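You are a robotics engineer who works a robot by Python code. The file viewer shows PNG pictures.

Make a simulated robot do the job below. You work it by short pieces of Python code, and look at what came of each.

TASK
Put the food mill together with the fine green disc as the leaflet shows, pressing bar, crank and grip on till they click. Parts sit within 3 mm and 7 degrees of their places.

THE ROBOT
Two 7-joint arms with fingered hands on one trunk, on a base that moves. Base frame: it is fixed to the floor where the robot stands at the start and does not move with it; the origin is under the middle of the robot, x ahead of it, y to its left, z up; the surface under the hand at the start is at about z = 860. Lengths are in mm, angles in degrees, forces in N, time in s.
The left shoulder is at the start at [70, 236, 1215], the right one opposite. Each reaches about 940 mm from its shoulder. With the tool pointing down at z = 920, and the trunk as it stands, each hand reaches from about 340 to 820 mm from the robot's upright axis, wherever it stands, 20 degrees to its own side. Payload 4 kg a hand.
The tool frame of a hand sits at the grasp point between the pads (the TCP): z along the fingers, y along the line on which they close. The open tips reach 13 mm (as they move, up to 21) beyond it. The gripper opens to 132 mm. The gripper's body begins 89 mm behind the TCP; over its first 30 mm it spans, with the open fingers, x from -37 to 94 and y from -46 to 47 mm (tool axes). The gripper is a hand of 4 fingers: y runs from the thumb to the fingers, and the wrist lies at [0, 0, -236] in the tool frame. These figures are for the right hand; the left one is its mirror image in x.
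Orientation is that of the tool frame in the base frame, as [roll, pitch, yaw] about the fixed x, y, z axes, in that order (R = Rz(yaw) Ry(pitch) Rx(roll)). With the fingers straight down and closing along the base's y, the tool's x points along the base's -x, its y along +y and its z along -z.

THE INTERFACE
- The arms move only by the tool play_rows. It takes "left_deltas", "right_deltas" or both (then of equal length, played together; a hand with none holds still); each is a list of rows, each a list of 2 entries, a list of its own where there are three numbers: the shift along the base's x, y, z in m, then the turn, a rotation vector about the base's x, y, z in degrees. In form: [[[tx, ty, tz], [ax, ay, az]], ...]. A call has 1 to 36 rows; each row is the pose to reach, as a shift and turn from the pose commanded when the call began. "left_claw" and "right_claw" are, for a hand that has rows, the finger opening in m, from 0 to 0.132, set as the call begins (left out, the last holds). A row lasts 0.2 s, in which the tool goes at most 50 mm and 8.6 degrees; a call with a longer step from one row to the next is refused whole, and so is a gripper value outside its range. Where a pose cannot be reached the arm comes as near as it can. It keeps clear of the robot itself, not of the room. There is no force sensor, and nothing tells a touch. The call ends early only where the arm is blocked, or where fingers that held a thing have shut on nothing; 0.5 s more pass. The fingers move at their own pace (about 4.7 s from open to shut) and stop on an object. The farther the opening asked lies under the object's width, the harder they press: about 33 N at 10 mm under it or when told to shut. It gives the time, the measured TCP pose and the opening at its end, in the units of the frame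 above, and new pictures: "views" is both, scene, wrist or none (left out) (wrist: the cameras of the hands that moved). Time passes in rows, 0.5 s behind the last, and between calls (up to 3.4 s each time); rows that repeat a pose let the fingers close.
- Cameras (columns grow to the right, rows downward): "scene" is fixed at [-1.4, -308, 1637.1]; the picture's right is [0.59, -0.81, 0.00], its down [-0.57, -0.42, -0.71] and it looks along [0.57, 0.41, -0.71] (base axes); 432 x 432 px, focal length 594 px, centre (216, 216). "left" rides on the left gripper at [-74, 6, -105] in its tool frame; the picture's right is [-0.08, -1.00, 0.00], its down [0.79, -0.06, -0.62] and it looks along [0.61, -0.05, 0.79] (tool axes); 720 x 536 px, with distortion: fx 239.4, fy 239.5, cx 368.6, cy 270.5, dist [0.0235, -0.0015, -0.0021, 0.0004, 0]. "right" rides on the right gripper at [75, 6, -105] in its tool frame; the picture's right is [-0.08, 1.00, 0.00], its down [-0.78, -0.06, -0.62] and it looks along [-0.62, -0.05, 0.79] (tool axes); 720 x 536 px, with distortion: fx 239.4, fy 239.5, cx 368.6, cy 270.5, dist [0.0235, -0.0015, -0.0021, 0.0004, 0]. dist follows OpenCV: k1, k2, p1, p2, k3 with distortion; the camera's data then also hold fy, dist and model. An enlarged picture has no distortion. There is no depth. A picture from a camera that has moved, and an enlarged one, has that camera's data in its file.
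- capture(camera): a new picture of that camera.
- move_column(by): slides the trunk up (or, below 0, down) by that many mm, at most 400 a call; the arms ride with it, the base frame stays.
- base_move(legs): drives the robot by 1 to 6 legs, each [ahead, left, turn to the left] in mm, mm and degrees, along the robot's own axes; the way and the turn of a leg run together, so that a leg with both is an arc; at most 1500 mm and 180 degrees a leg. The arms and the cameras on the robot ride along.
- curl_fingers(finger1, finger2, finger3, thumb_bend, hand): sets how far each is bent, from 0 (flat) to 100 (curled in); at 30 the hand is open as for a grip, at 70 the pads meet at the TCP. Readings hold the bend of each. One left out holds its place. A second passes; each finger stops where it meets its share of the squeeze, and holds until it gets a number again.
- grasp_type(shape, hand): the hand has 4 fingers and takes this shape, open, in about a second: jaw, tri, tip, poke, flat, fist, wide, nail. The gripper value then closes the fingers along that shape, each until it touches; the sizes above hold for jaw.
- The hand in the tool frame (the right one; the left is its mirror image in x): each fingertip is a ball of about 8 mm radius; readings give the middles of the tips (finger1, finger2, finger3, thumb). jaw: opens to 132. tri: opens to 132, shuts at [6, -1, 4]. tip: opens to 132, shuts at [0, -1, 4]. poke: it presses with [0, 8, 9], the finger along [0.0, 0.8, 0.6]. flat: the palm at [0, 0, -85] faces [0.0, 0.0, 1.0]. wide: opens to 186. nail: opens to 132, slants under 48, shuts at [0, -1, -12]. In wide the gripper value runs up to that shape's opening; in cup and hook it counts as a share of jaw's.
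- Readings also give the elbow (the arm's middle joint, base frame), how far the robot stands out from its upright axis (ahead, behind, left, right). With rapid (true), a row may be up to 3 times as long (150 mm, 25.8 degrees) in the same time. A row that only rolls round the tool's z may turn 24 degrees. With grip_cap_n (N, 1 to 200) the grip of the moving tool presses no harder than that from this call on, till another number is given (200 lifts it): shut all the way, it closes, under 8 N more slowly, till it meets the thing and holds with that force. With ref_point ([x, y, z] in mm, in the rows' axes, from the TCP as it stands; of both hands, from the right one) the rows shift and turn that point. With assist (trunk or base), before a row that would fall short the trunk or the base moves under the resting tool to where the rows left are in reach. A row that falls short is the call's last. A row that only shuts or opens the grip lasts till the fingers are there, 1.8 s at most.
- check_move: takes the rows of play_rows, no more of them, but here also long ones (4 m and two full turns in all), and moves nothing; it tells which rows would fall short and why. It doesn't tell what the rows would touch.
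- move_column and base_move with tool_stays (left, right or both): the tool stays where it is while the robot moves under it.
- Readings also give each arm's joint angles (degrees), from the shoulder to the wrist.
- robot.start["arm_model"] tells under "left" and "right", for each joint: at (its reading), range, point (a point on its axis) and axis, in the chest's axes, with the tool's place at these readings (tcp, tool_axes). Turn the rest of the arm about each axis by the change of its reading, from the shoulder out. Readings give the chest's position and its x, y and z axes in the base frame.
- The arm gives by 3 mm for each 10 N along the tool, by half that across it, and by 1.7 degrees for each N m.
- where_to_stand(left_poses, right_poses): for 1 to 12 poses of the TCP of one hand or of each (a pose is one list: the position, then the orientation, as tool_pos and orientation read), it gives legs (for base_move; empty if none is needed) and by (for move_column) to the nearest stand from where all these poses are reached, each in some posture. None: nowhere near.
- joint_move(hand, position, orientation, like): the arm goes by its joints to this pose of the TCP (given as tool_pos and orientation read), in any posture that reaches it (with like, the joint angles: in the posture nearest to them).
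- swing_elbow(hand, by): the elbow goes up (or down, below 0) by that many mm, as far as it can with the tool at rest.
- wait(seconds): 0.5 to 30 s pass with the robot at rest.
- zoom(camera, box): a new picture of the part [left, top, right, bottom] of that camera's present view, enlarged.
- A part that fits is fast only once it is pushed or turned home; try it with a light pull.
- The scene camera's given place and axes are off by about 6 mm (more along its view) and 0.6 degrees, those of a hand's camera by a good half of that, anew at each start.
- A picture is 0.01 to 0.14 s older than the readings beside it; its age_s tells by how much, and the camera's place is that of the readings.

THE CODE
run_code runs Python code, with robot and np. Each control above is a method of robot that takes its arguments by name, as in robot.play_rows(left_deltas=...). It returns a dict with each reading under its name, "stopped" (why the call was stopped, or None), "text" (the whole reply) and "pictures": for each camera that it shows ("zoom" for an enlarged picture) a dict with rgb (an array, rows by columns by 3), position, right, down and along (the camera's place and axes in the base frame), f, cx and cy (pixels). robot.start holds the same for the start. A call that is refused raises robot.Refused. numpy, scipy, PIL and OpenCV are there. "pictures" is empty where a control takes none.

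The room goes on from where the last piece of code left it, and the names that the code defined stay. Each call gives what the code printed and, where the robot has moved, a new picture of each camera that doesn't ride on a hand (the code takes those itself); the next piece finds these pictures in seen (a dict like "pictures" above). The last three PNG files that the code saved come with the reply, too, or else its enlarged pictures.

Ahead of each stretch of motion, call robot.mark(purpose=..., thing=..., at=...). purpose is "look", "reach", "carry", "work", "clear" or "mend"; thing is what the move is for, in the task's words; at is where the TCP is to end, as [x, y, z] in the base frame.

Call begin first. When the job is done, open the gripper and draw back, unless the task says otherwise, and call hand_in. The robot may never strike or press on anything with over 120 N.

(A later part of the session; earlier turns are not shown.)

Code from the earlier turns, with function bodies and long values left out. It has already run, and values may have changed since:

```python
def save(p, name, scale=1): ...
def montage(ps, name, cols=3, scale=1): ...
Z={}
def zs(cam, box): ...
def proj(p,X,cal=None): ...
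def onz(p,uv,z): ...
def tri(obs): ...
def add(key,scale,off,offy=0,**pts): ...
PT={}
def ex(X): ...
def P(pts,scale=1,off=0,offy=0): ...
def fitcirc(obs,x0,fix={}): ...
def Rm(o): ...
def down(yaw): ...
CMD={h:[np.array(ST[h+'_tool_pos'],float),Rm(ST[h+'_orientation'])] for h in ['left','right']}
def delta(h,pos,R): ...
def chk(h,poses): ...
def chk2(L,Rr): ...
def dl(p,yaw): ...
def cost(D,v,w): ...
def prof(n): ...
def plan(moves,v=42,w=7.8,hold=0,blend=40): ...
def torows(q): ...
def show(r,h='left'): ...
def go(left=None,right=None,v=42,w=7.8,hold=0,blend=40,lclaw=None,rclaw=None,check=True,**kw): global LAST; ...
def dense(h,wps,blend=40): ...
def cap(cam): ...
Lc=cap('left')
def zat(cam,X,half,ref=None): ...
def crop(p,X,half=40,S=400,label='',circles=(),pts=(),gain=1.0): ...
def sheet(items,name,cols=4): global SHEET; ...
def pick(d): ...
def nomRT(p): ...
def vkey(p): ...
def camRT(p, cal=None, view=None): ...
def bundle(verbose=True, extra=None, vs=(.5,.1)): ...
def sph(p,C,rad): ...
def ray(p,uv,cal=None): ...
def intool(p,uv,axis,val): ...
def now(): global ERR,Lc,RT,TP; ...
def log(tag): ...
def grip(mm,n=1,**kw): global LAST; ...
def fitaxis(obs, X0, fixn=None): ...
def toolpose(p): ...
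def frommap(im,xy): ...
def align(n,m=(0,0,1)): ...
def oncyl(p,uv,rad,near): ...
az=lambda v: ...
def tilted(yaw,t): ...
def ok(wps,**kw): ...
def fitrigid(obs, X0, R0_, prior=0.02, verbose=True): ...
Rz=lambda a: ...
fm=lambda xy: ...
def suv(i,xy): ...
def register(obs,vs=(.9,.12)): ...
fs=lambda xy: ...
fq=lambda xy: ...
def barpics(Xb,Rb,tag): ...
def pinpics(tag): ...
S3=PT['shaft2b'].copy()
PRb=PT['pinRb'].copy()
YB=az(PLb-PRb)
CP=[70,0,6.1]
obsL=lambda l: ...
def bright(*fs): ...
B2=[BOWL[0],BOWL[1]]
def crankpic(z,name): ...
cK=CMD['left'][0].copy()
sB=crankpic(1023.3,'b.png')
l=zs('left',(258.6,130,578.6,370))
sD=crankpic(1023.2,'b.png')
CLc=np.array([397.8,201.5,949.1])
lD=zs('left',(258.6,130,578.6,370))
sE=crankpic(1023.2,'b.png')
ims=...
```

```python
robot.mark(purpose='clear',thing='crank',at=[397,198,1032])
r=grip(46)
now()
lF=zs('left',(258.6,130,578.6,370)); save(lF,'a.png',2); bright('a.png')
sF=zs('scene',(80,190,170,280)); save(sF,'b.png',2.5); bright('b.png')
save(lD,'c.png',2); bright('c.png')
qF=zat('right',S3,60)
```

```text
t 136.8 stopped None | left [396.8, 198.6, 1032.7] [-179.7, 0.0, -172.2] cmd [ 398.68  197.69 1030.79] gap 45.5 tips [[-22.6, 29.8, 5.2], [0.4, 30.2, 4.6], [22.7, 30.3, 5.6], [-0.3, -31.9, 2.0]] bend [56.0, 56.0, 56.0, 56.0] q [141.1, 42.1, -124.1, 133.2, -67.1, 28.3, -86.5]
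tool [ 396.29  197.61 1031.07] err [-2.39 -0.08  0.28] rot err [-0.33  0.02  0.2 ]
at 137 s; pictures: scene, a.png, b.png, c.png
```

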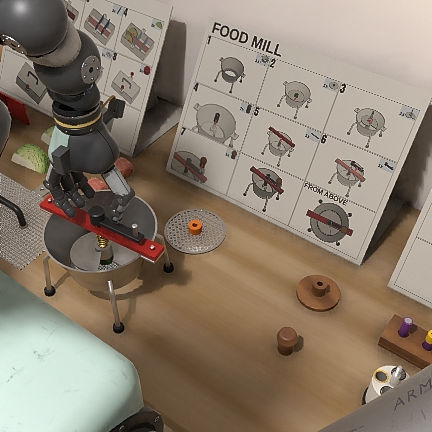

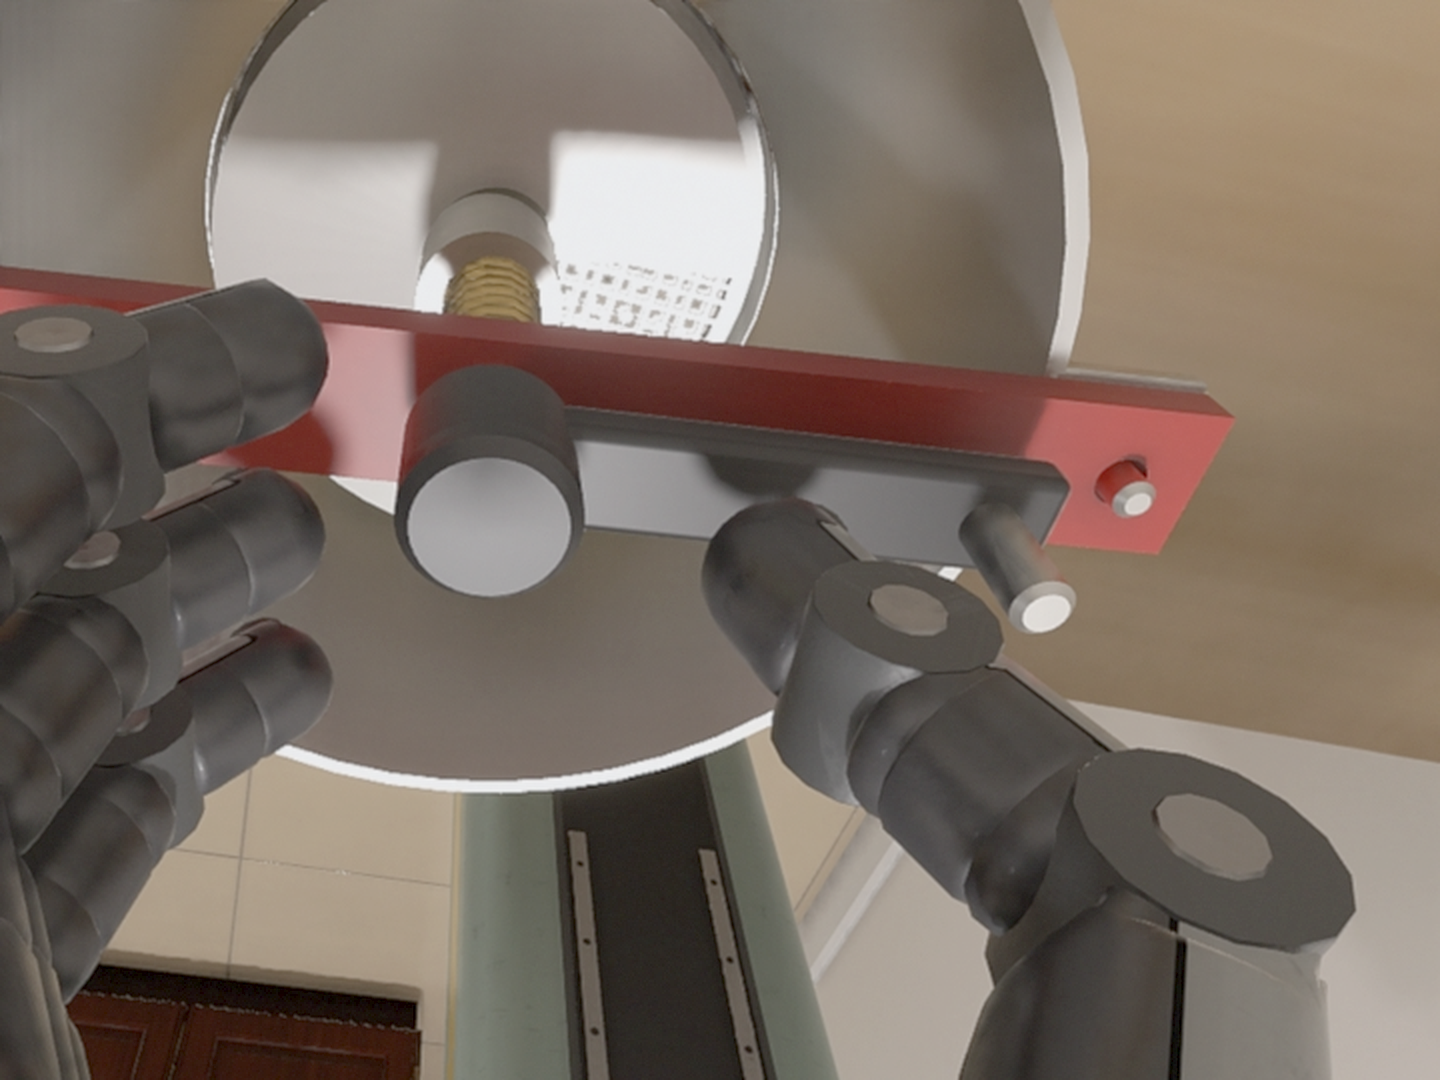

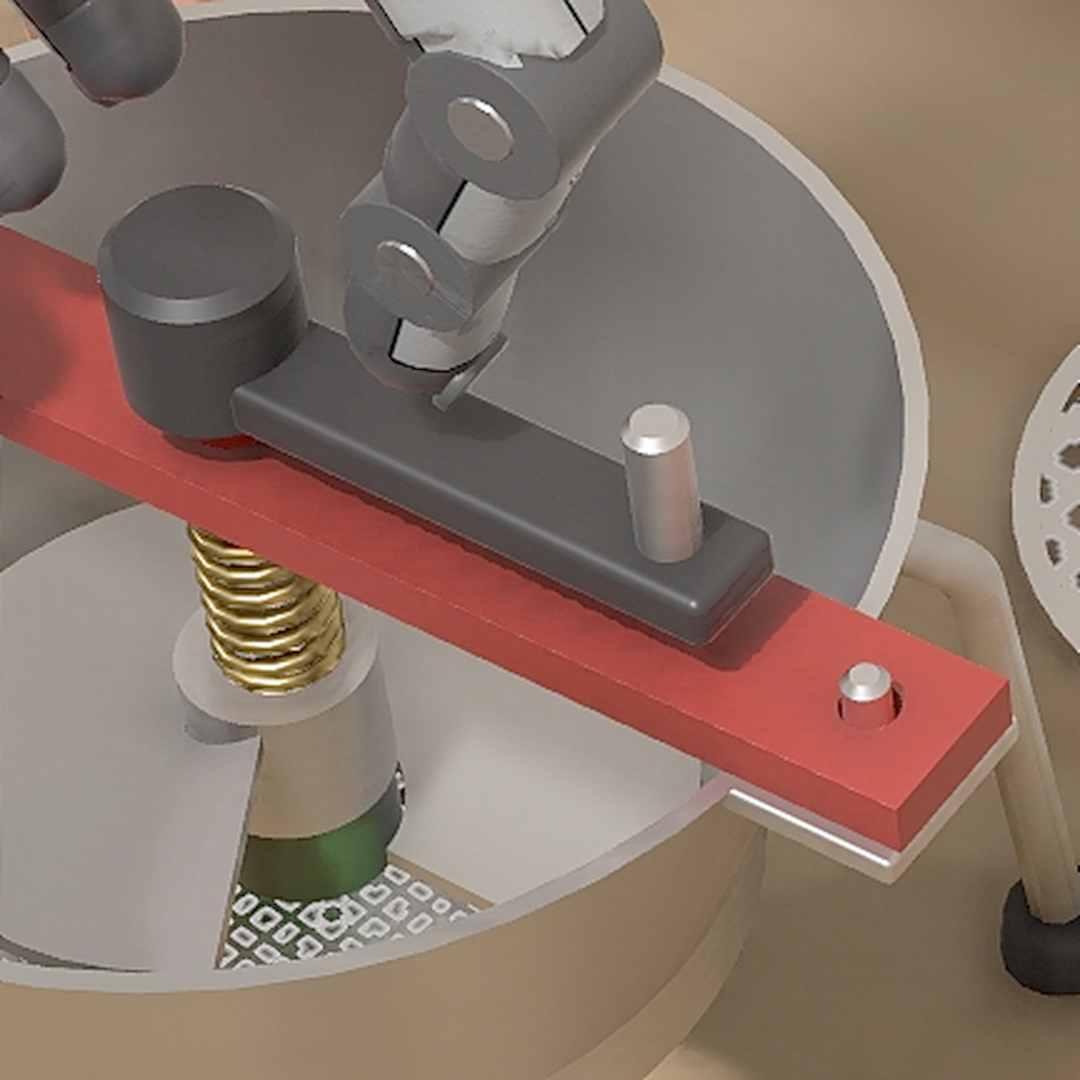

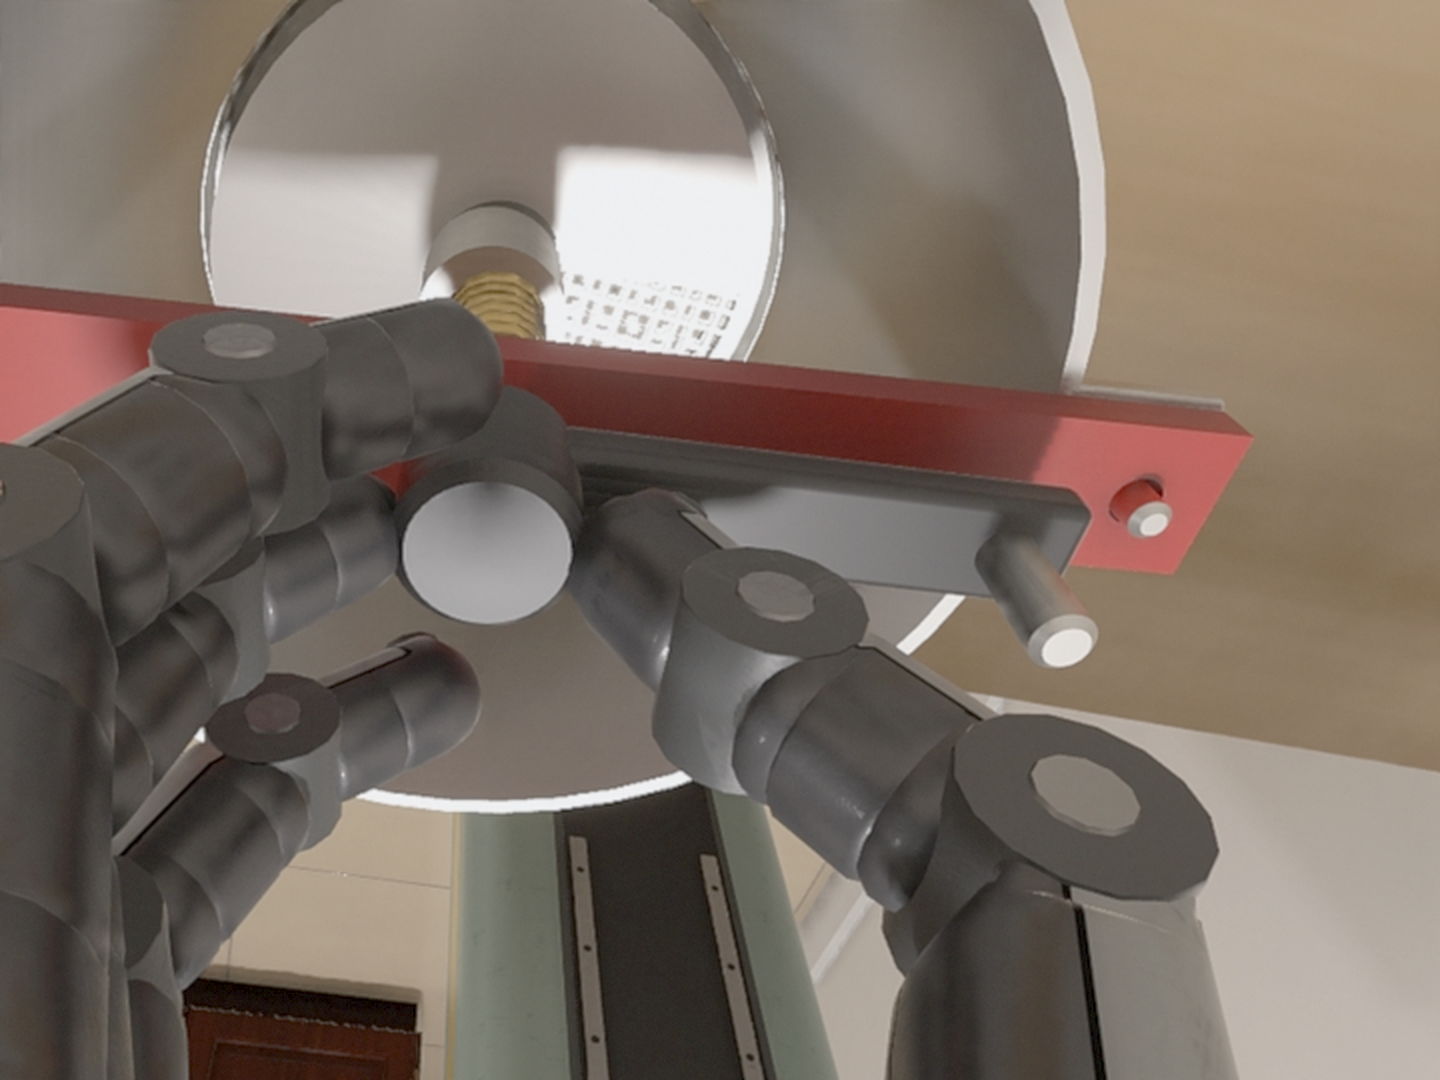

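```python
l=lF; s=sF
register([(l,P((1138,503),2),PRb),(l,P([(205,195),(778,205),(745,342),(700,2),(288,2),(222,288)],2),('c',B2+[920.9],55.6)),(l,P([(1066,210),(1018,0),(1050,365),(500,779),(700,745),(330,758)],2),('c',B2+[985.6],83.25))])
obs=[(l,P((489,527),2),[0,0,0]),(l,P((1045,613),2),CP),(l,P([(490,365),(540,380),(565,405),(440,378),(415,402)],2),('circ',[0,0,-21.9],12)),
(s,P((655,421),2.5),CP),(s,P((196,242),2.5),[0,0,0]),(s,P([(637,542),(668,562),(703,533)],2.5),('circ',[70,0,-14],4))]
XK,RK,sh=fitrigid(obs,[398,201,1023],Rz(YB-180)); PIN=XK+RK.apply(CP); print('pin',PIN)
print('collar',fitcirc([(s,P([(173,665),(262,727),(377,655),(330,710),(200,707)],2.5)),(l,P([(415,300),(490,232),(560,295),(440,250),(535,247)],2))],[398,201,949,13]))
G=np.array([456.2,-100.3,860.5])
PT['gtop']=G+[0,0,44]
Z['s30']=zat('scene',G+[0,0,20],36); Z['r30']=zat('right',G+[0,0,20],60)
circ=[(G,12),(G+[0,0,33],15.5),(G+[0,0,44],9)]
ims=[crop(Z[k],G+[0,0,22],h,560,k,circles=circ,gain=1.4) for k,h in [('s30',110),('r30',90),('l_spring',150)]]
montage(ims,'a.png',3)
```

```text
reg left [-0.79 -0.72 -0.7  -0.01 -0.12 -0.14] [0.05, 0.3, 0.22]
X [ 397.65  202.28 1023.47] tilt [0.78 0.18] yaw -85.03 left shift [ 0.4  -0.04  0.14] sd [0.4  0.43 0.58 0.25 0.52 0.16] 
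 res [0.06, 0.02, 0.1, 0.07, 0.02, 0.09]
pin [ 403.81  132.56 1029.71]
collar (array([397.14, 202.26, 949.45,  12.93]), 0.21)
at 137 s; pictures: a.png
```

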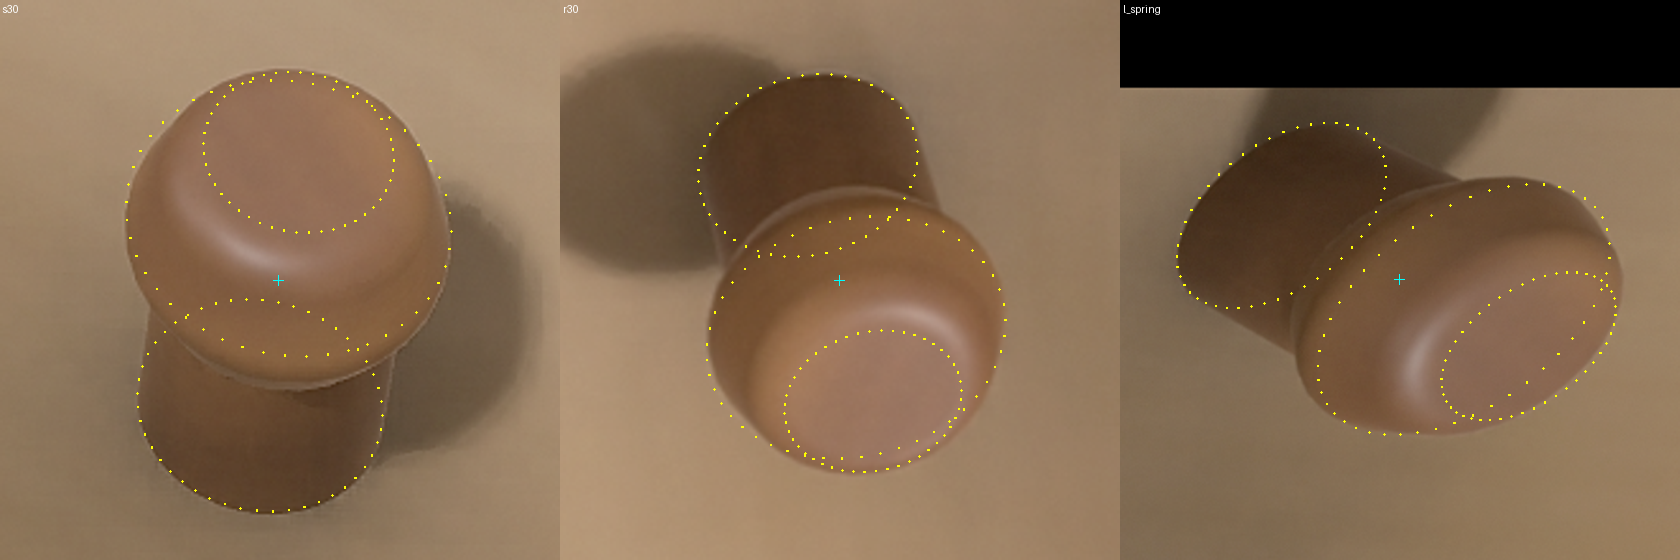

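```python
YG=az(RK.apply([1,0,0]))+90
Rg=tilted(YG,3); ty=down(YG).apply([0,1,0])
tg0=G+[0,0,17.3]-ty*2.2; tg=tg0-[-2.8,0.0,0.9]
robot.mark(purpose='reach',thing='grip',at=[float(v) for v in tg0])
c0=CMD['left'][0].copy()
r=go(left=[([c0[0],c0[1],1062],None,14),([tg[0],tg[1]+20,1050],Rg,70),([tg[0],tg[1],940],Rg,20),(tg,None)],v=34)
now(); log('grip')
p=zat('left',TP,110,Lc); Z['l31']=p
crop(p,TP,270,1080,circles=[(G,12),(G+[0,0,29.5],15.5)],pts=[TP+RT@[0,2,4.3]-[0,0,13]],gain=1.5).save('a.png')
s=zs('scene',(80,190,170,280)); crop(s,PIN,40,500,circles=[(PIN,2.8)]).save('b.png')
```

```text
t 141.2 stopped None | left [457.7, -101.8, 877.1] [177.0, 0.2, -175.0] cmd [ 459.19 -102.49  876.9 ] gap 45.7 tips [[-22.9, 30.9, 5.5], [0.4, 30.2, 4.6], [22.7, 30.3, 5.6], [0.1, -31.8, 3.2]] bend [56.0, 56.0, 56.0, 56.0] q [112.9, -13.2, -121.7, 88.8, -56.4, 23.6, -72.9]
tool [ 457.33 -101.26  875.77] err [-1.86  1.23 -1.13] rot err [ 0.06 -0.27  0.09]
at 141 s; pictures: scene, a.png, b.png
```

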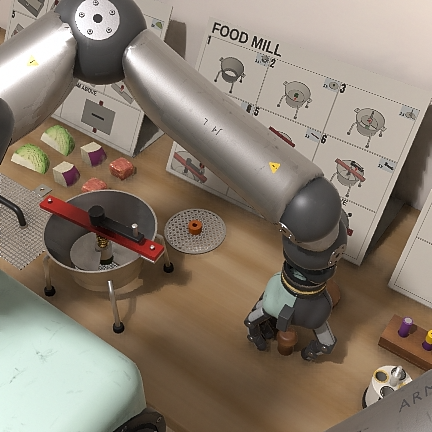

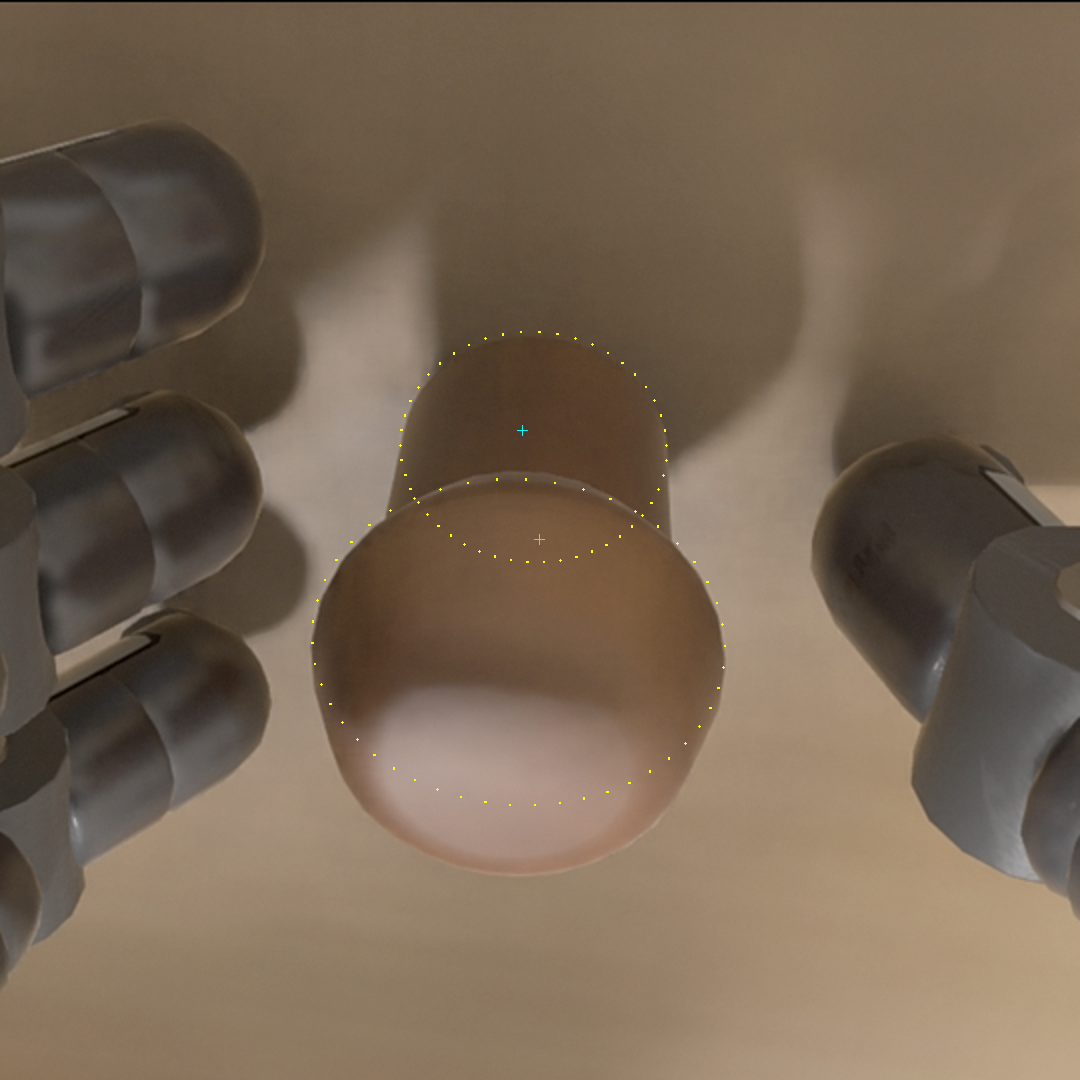

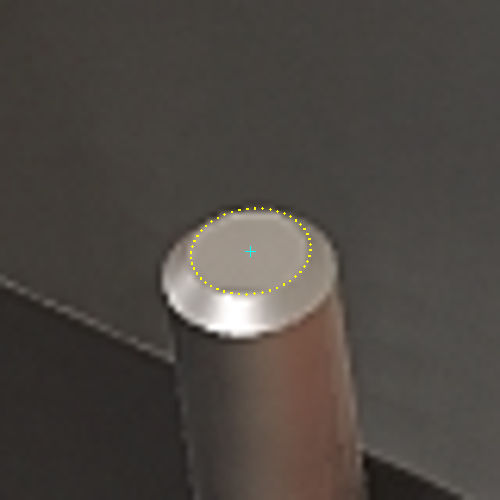

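```python
c0,Rc0=CMD['left'][0].copy(),CMD['left'][1]
r=go(left=[(c0+Rc0.apply([1.4,-0.5,0])+[0,0,0.6],None)],lclaw=12,grip_cap_n=16,hold=8)
now()
p=zat('left',TP,110,Lc)
crop(p,TP,270,1080,circles=[(G,12),(G+[0,0,29.5],15.5)],gain=1.5).save('a.png')
s=zat('scene',G+[0,0,20],36); crop(s,G+[0,0,22],160,900,circles=[(G,12),(G+[0,0,29.5],15.5),(G+[0,0,44],9)],gain=1.4).save('b.png')
```

```text
t 144.2 stopped None | left [456.0, -103.1, 878.5] [177.0, 0.2, -175.0] cmd [ 457.84 -103.11  877.47] gap 14.7 tips [[-23.4, 10.4, 3.9], [-0.1, 18.2, 6.9], [22.7, 11.8, 4.6], [-0.1, -17.0, 3.5]] bend [69.0, 64.0, 68.0, 66.0] q [113.0, -13.4, -121.4, 88.9, -56.6, 23.6, -72.7]
tool [ 456.3  -103.    878.51] err [-1.54  0.11  1.03] rot err [ 0.05 -0.09  0.11]
at 144 s; pictures: scene, a.png, b.png
```

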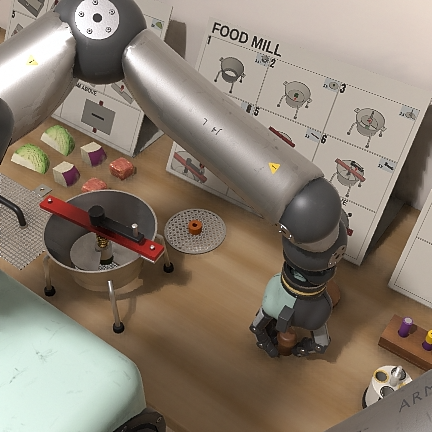

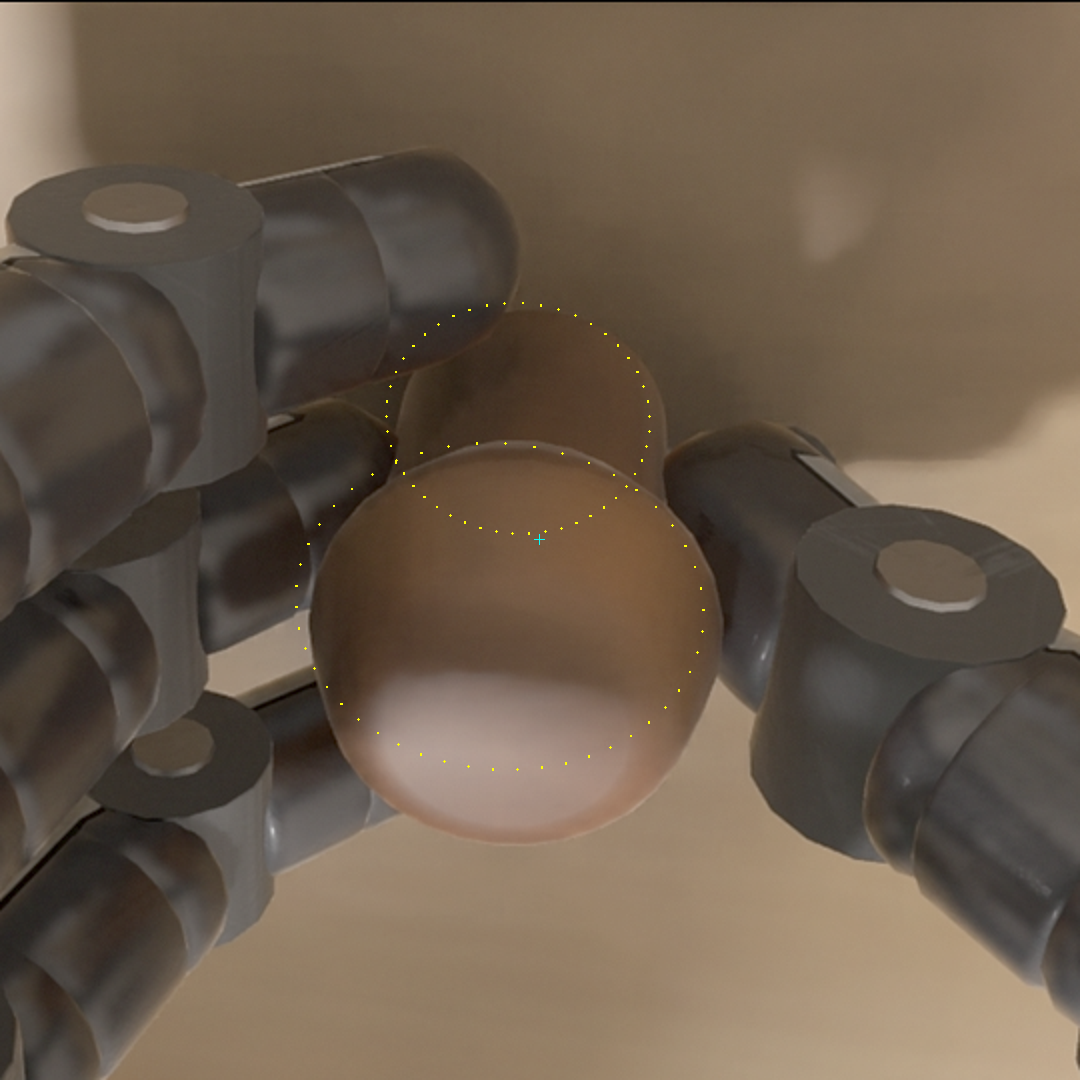

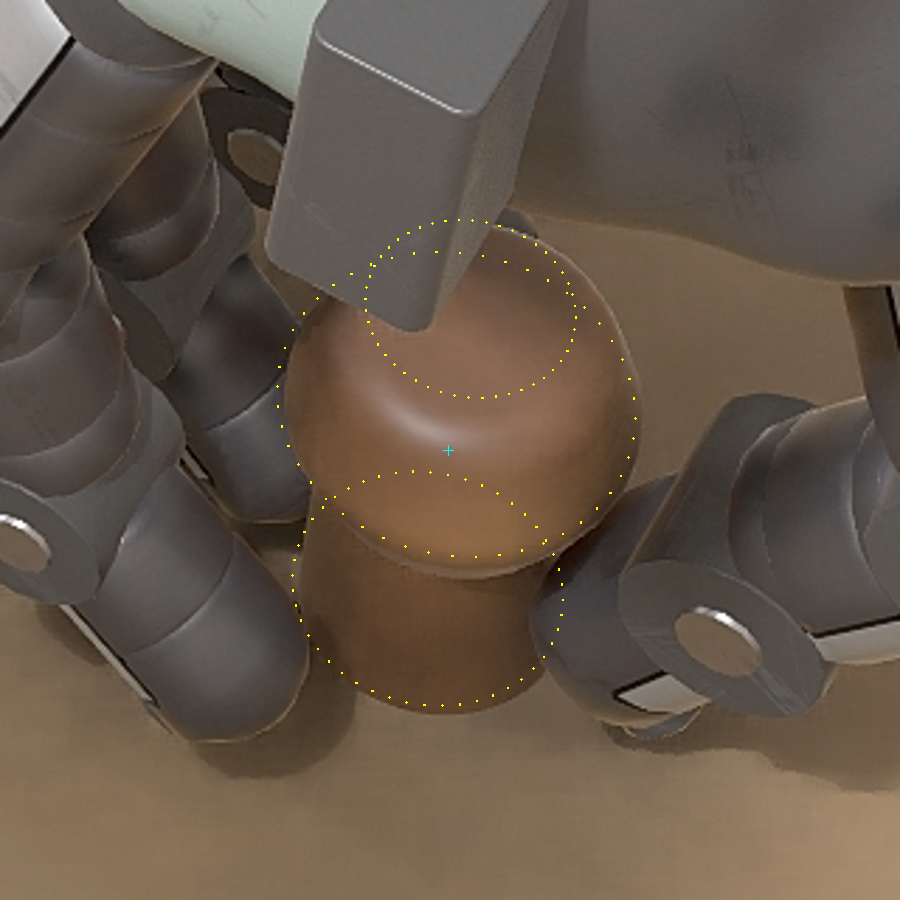

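```python
robot.mark(purpose='carry',thing='grip',at=[float(PIN[0]),float(PIN[1]-1.3),1028])
c0=CMD['left'][0].copy()
tg=PIN+[0,0,8+18]-ty*1.4-[-1.7,1.0,0.7]
r=go(left=[([c0[0]-5,c0[1]+25,1066],None,90),(tg+[0,0,9],None,7),(tg,None)],v=32)
now(); log('grip over')
GB=PIN+[0,0,8]
l=zs('left',(228.6,130,488.6,325)); save(l,'a.png',2); bright('a.png')
s=zat('scene',GB+[0,0,8],36); q=zat('right',GB,60)
gc=lambda B,Rr=np.eye(3):[(B,12,Rr),(B+Rr@[0,0,29.5],15.5,Rr),(PIN,2.8)]
ims=[crop(s,GB+[0,0,8],130,850,circles=gc(GB),gain=1.5),crop(q,GB+[0,0,0],110,850,circles=gc(GB),gain=1.5)]
montage(ims,'b.png',2)
Z['r32']=q; PT['pinRb']=PRb; PT['PIN']=PIN; Z['l32']=l
sheet([('r32','pinRb',25),('r32','PIN',25),('l32','pinRb',30)],'c.png',3)
```

```text
t 147.5 stopped None | left [404.5, 131.5, 1054.4] [176.9, 0.1, -174.9] cmd [ 405.63  130.17 1055.01] gap 14.2 tips [[-22.7, 10.6, 2.2], [0.0, 18.8, 6.4], [23.2, 10.5, 3.8], [-0.1, -17.0, 3.5]] bend [70.0, 63.0, 69.0, 66.0] q [138.5, 29.0, -116.1, 127.1, -67.6, 33.1, -80.9]
tool [ 404.21  131.89 1054.13] err [-1.42  1.72 -0.87] rot err [ 0.   -0.15  0.05]
at 148 s; pictures: scene, a.png, b.png, c.png
```

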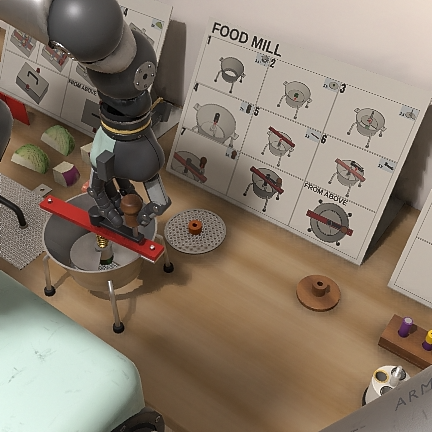

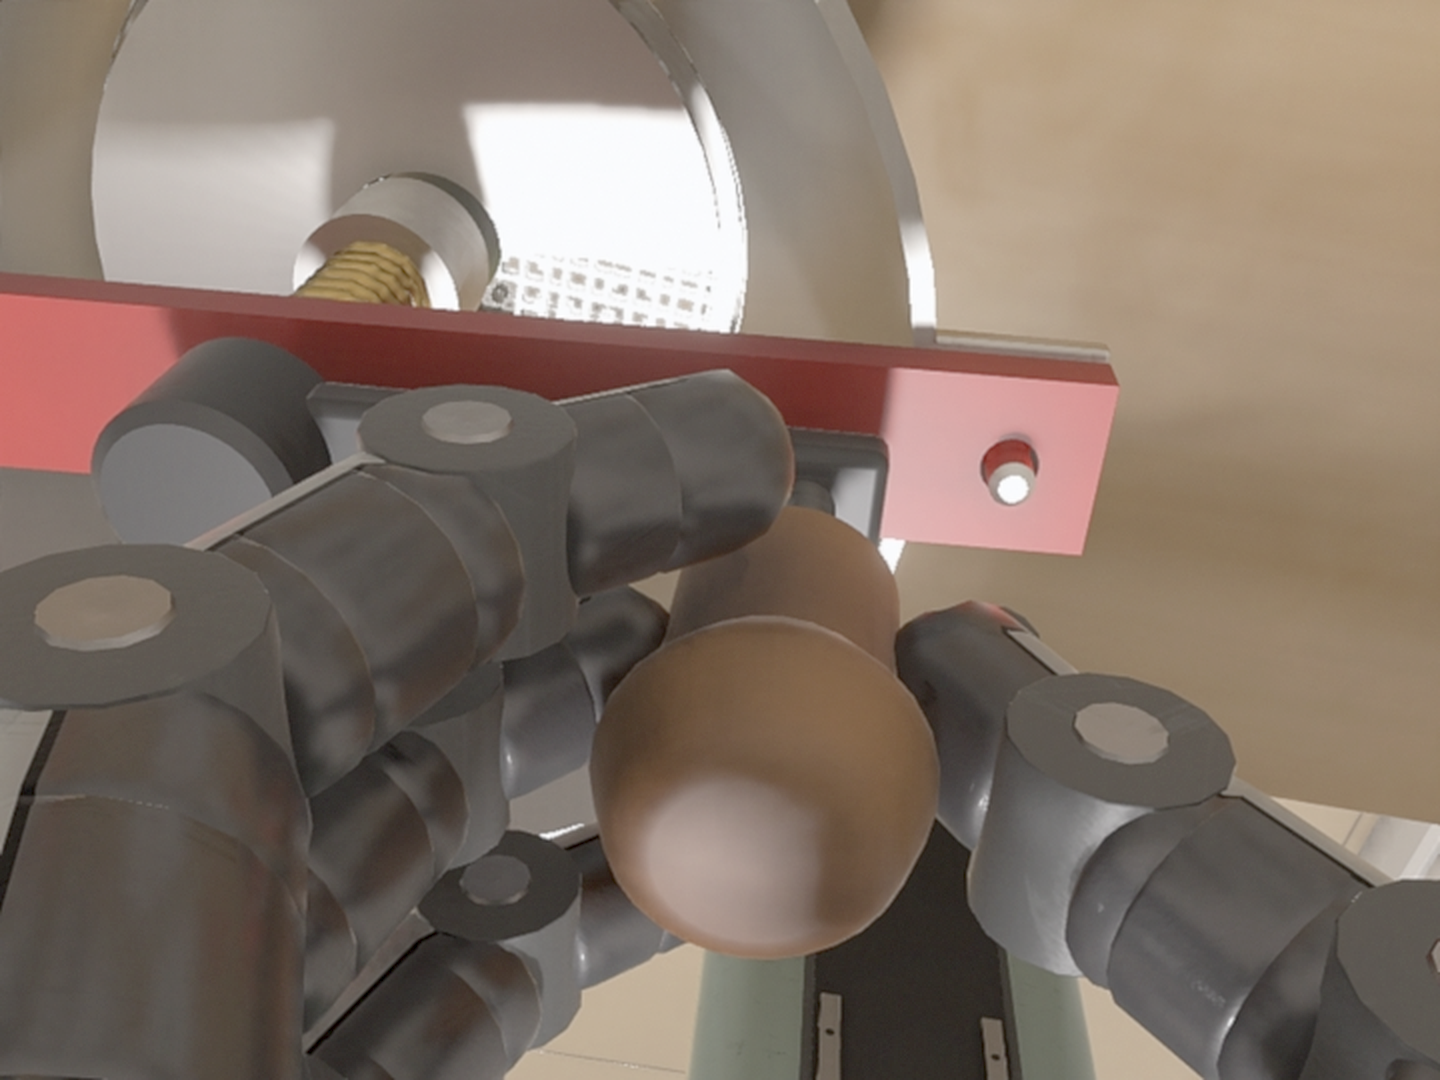

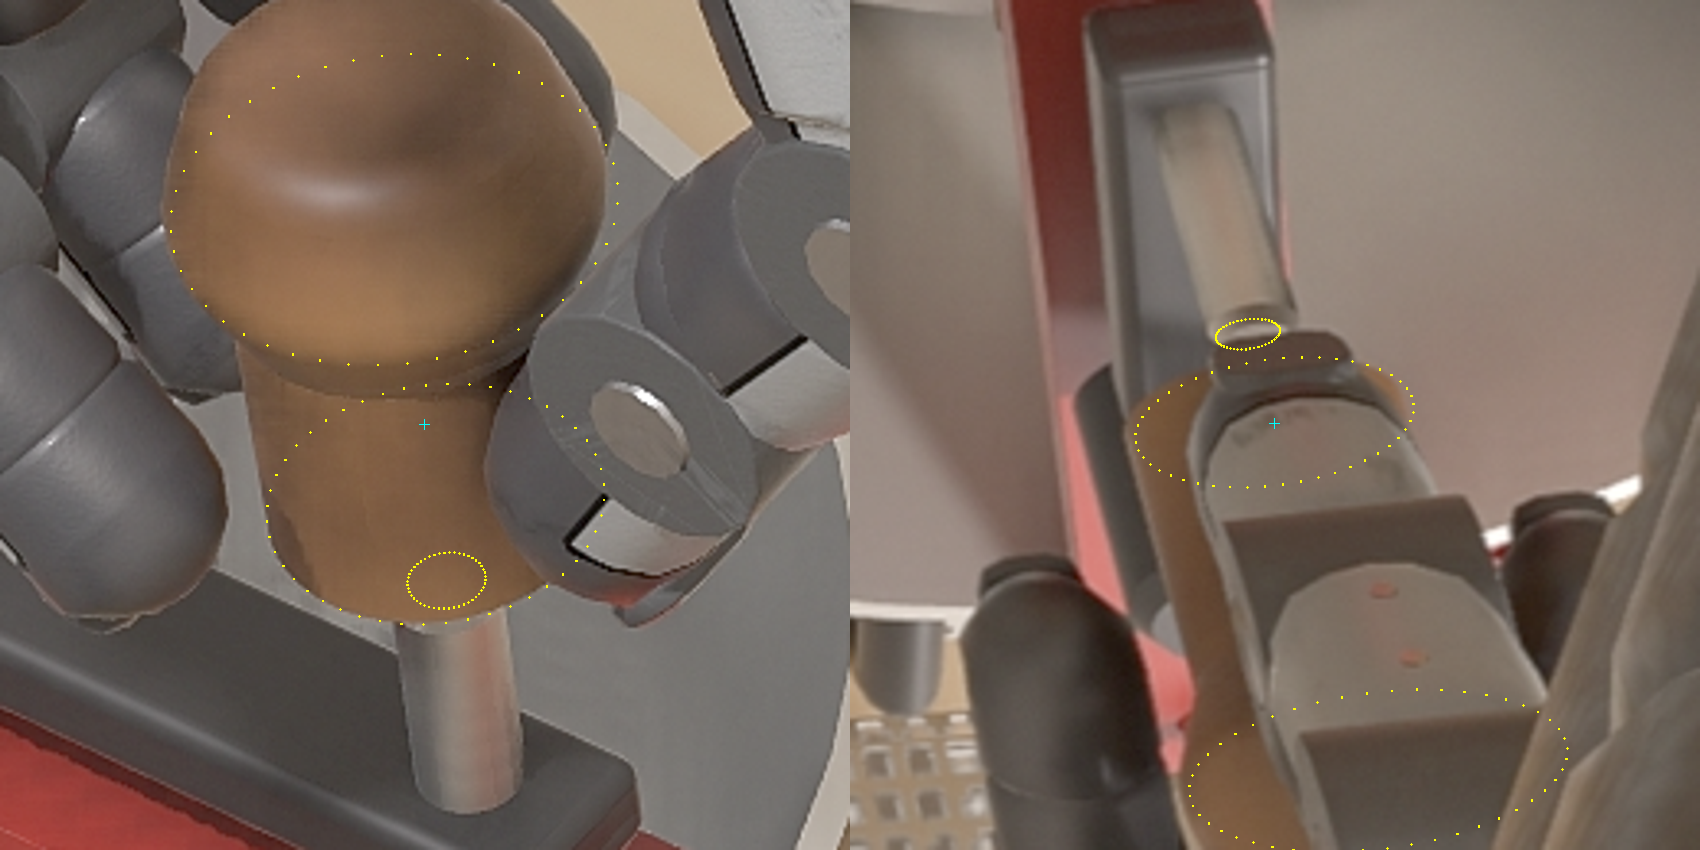

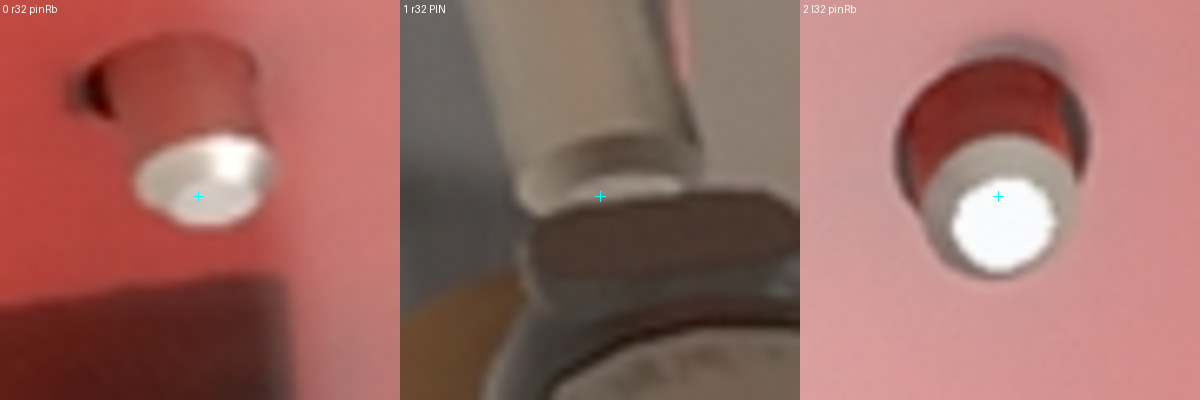

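```python
register([(q,suv(0,(214,203)),PRb)])
register([(l,suv(2,(1003,224)),PRb),(l,P([(102,478),(170,423),(250,462),(122,535)],2),('c',XK,10)),(l,P([(748,250),(738,333),(648,2),(715,100)],2),('c',B2+[920.9],55.6))])
fs=lambda xy: frommap(ims[0],xy); fq=lambda xy: frommap(ims[1],np.array(xy,float)-[850,0])
print('pin'); Xp,Rp_,_=fitrigid([(s,fs([(399,660),(413,775),(512,660),(523,770)]),('cyl',[0,0,0],4)),(s,fs([(465,813),(430,802),(505,800)]),('circ',[0,0,-20.1],4)),(q,fq([(1158,135),(1203,315),(1238,122),(1293,300)]),('cyl',[0,0,0],4)),(l,P([(808,481),(832,500),(822,486)],2),('circ',[0,0,-20.1],4)),(sF,P((655,421),2.5),[0,0,0])],PIN,RK,prior=1.5)
obs=[(l,P([(800,506),(850,522),(885,562)],2),('circ',[0,0,0],12)),(l,P([(898,600),(680,575),(666,630)],2),('cyl',[0,0,0],12)),(l,P([(590,765),(938,780)],2),('circ',[0,0,29.5],15.5)),
(s,fs([(300,585),(420,624),(500,608),(545,583),(360,615)]),('circ',[0,0,0],12)),(s,fs([(238,360),(265,520)]),('cyl',[0,0,0],12)),(s,fs([(163,210),(606,180)]),('circ',[0,0,29.5],15.5)),
(q,fq([(1126,440),(1165,600),(1190,690),(1413,410)]),('cyl',[0,0,0],12)),(q,fq([(1150,400),(1205,372),(1385,373)]),('circ',[0,0,0],12))]
print('grip'); X,R,sh=fitrigid(obs,GB,Rz(0)); now()
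```

```text
reg right [-0.22 -0.07  0.1   0.02 -0.04  0.01] [0.0]
reg left [ 0.27 -1.12  0.35 -0.   -0.16 -0.13] [0.18, 0.12, 0.32]
pin
X [ 403.74  132.59 1029.75] tilt [ 0.86 -0.2 ] yaw -85.03 left shift [-0.15 -0.21  0.09] sd [0.12 0.17 0.19 0.5  0.41 0.67] 
 res [0.08, 0.1, 0.4, 0.07, 0.1]
grip
X [ 404.66  133.61 1036.35] tilt [0.58 1.97] yaw -0.12 left shift [-0.17 -0.11  0.39] sd [ 0.12  0.15  0.09  0.45  0.99 49.99] 
 res [0.21, 0.26, 0.11, 0.3, 0.04, 0.13, 0.5, 0.27]
tool [ 404.84  132.15 1053.18] err [-0.78  1.98 -1.83] rot err [ 0.2  -0.12  0.05]
at 148 s; pictures: none, as the robot has not moved
```

```python
c0=CMD['left'][0].copy(); dR=align([0,np.radians(1.8),1]); Rn=dR*CMD['left'][1]
r=go(left=[(c0+[-0.9,-1.55,-2.5],Rn,.8),(c0+[-1.1,-1.55,-26.0],None)],v=3.5)
now()
PB=np.array([403.5,132.6,1009.65])
def grippic():
    return zs('scene',(84,178,168,262))
gA=grippic(); crop(gA,onz(gA,np.array([216.,216]),1010),216,1080,circles=[(PB,12),(PB+[0.35,0,29.5],15.5),(XK,10),(PRb,1.8)],gain=1.6).save('b.png')
l=zs('left',(228.6,130,488.6,325)); save(l,'a.png',2); bright('a.png')
```

```text
t 149.8 stopped None | left [400.5, 129.6, 1029.7] [175.1, 0.0, -174.9] cmd [ 404.53  128.62 1029.01] gap 14.2 tips [[-22.7, 10.6, 2.2], [0.0, 18.8, 6.4], [23.2, 10.5, 3.8], [-0.1, -17.0, 3.5]] bend [70.0, 63.0, 69.0, 66.0] q [135.6, 26.7, -116.8, 127.5, -67.3, 30.1, -79.0]
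tool [ 401.86  129.75 1030.52] err [-2.66  1.13  1.51] rot err [0.02 0.2  0.11]
at 150 s; pictures: scene, b.png, a.png
```

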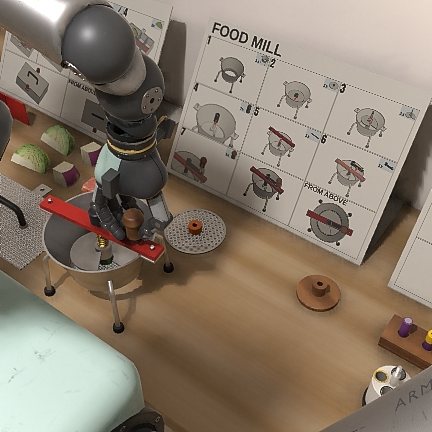

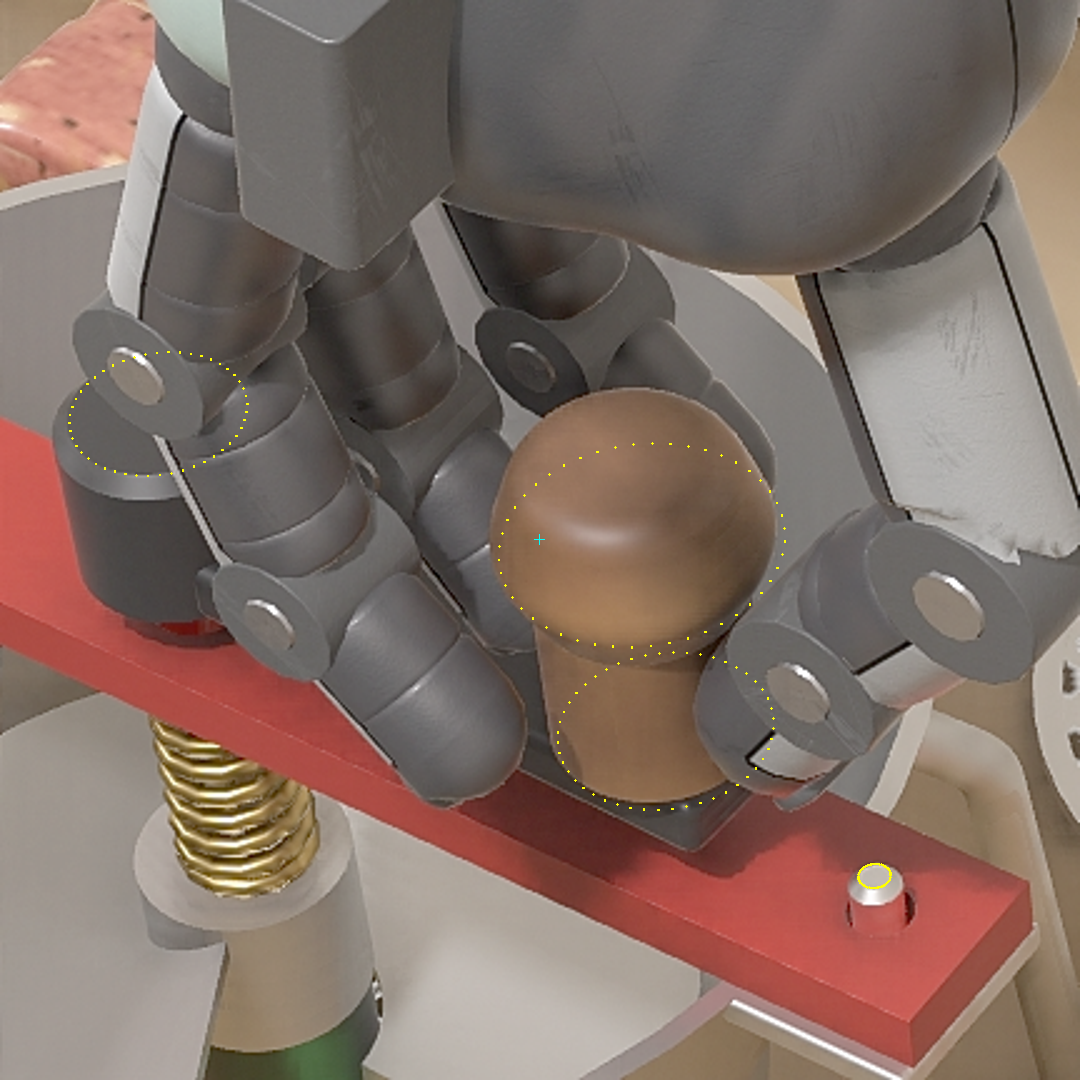

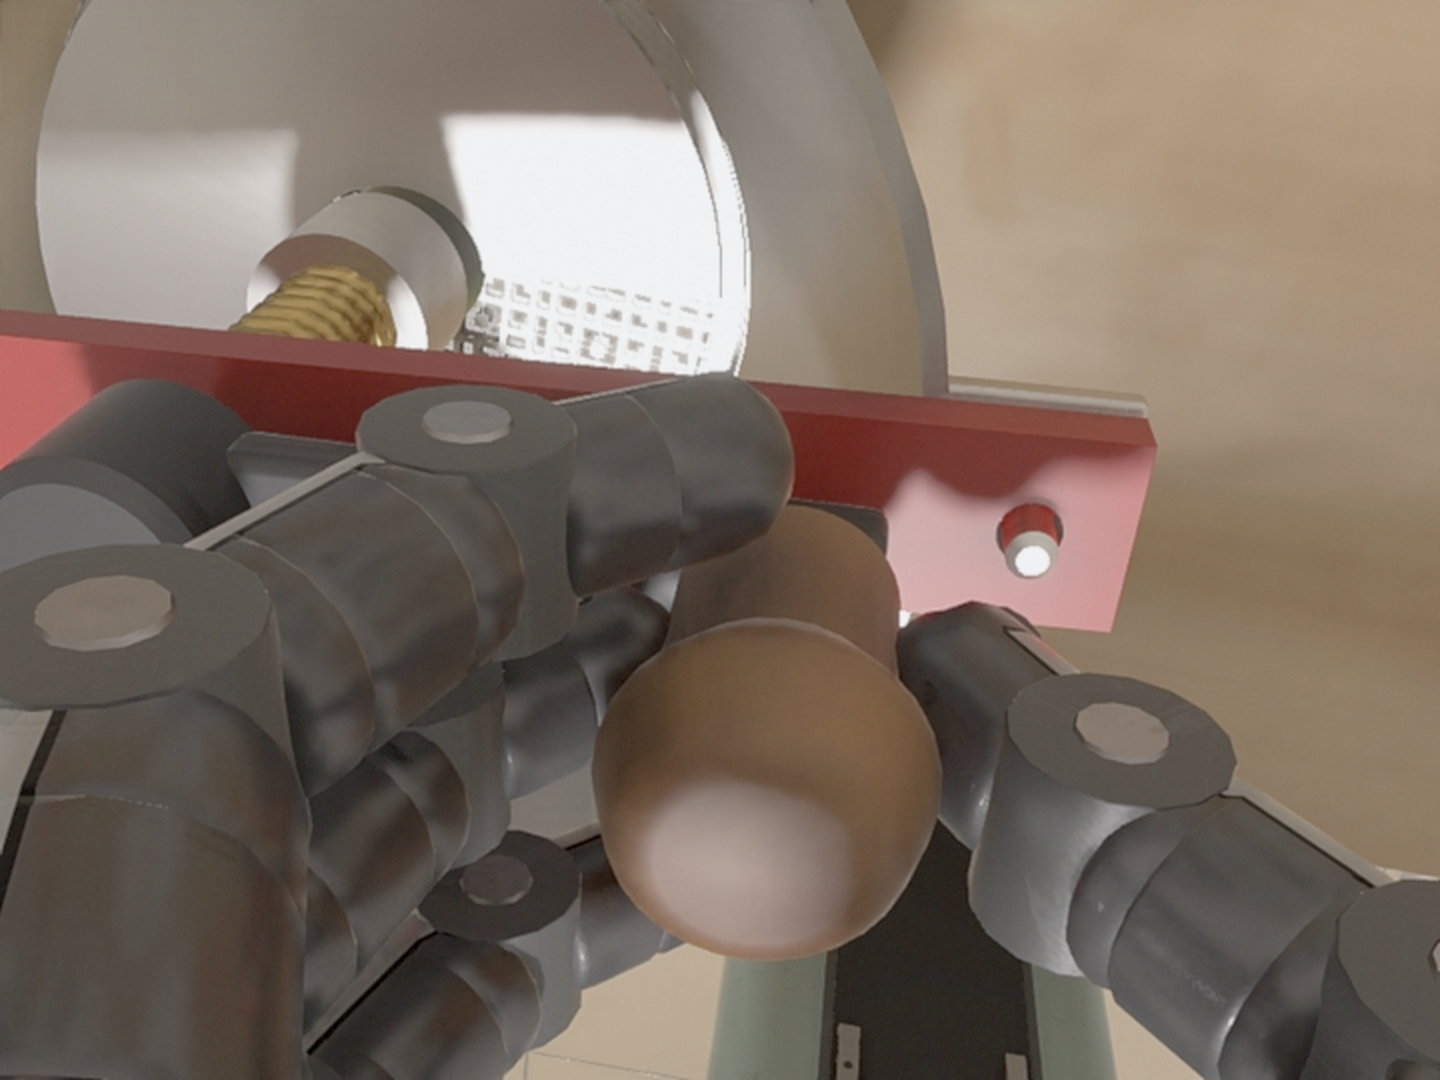

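```python
now()
print(CMD['left'][0])
g0=zs('scene',(84,178,168,262))
l0=zs('left',(228.6,130,488.6,325))
save(g0,'g0.png',2); save(l0,'l0.png',2)
```

```text
tool [ 401.86  129.75 1030.52] err [-2.66  1.13  1.51] rot err [0.02 0.2  0.11]
[ 404.53  128.62 1029.01]
at 150 s; pictures: g0.png, l0.png
```

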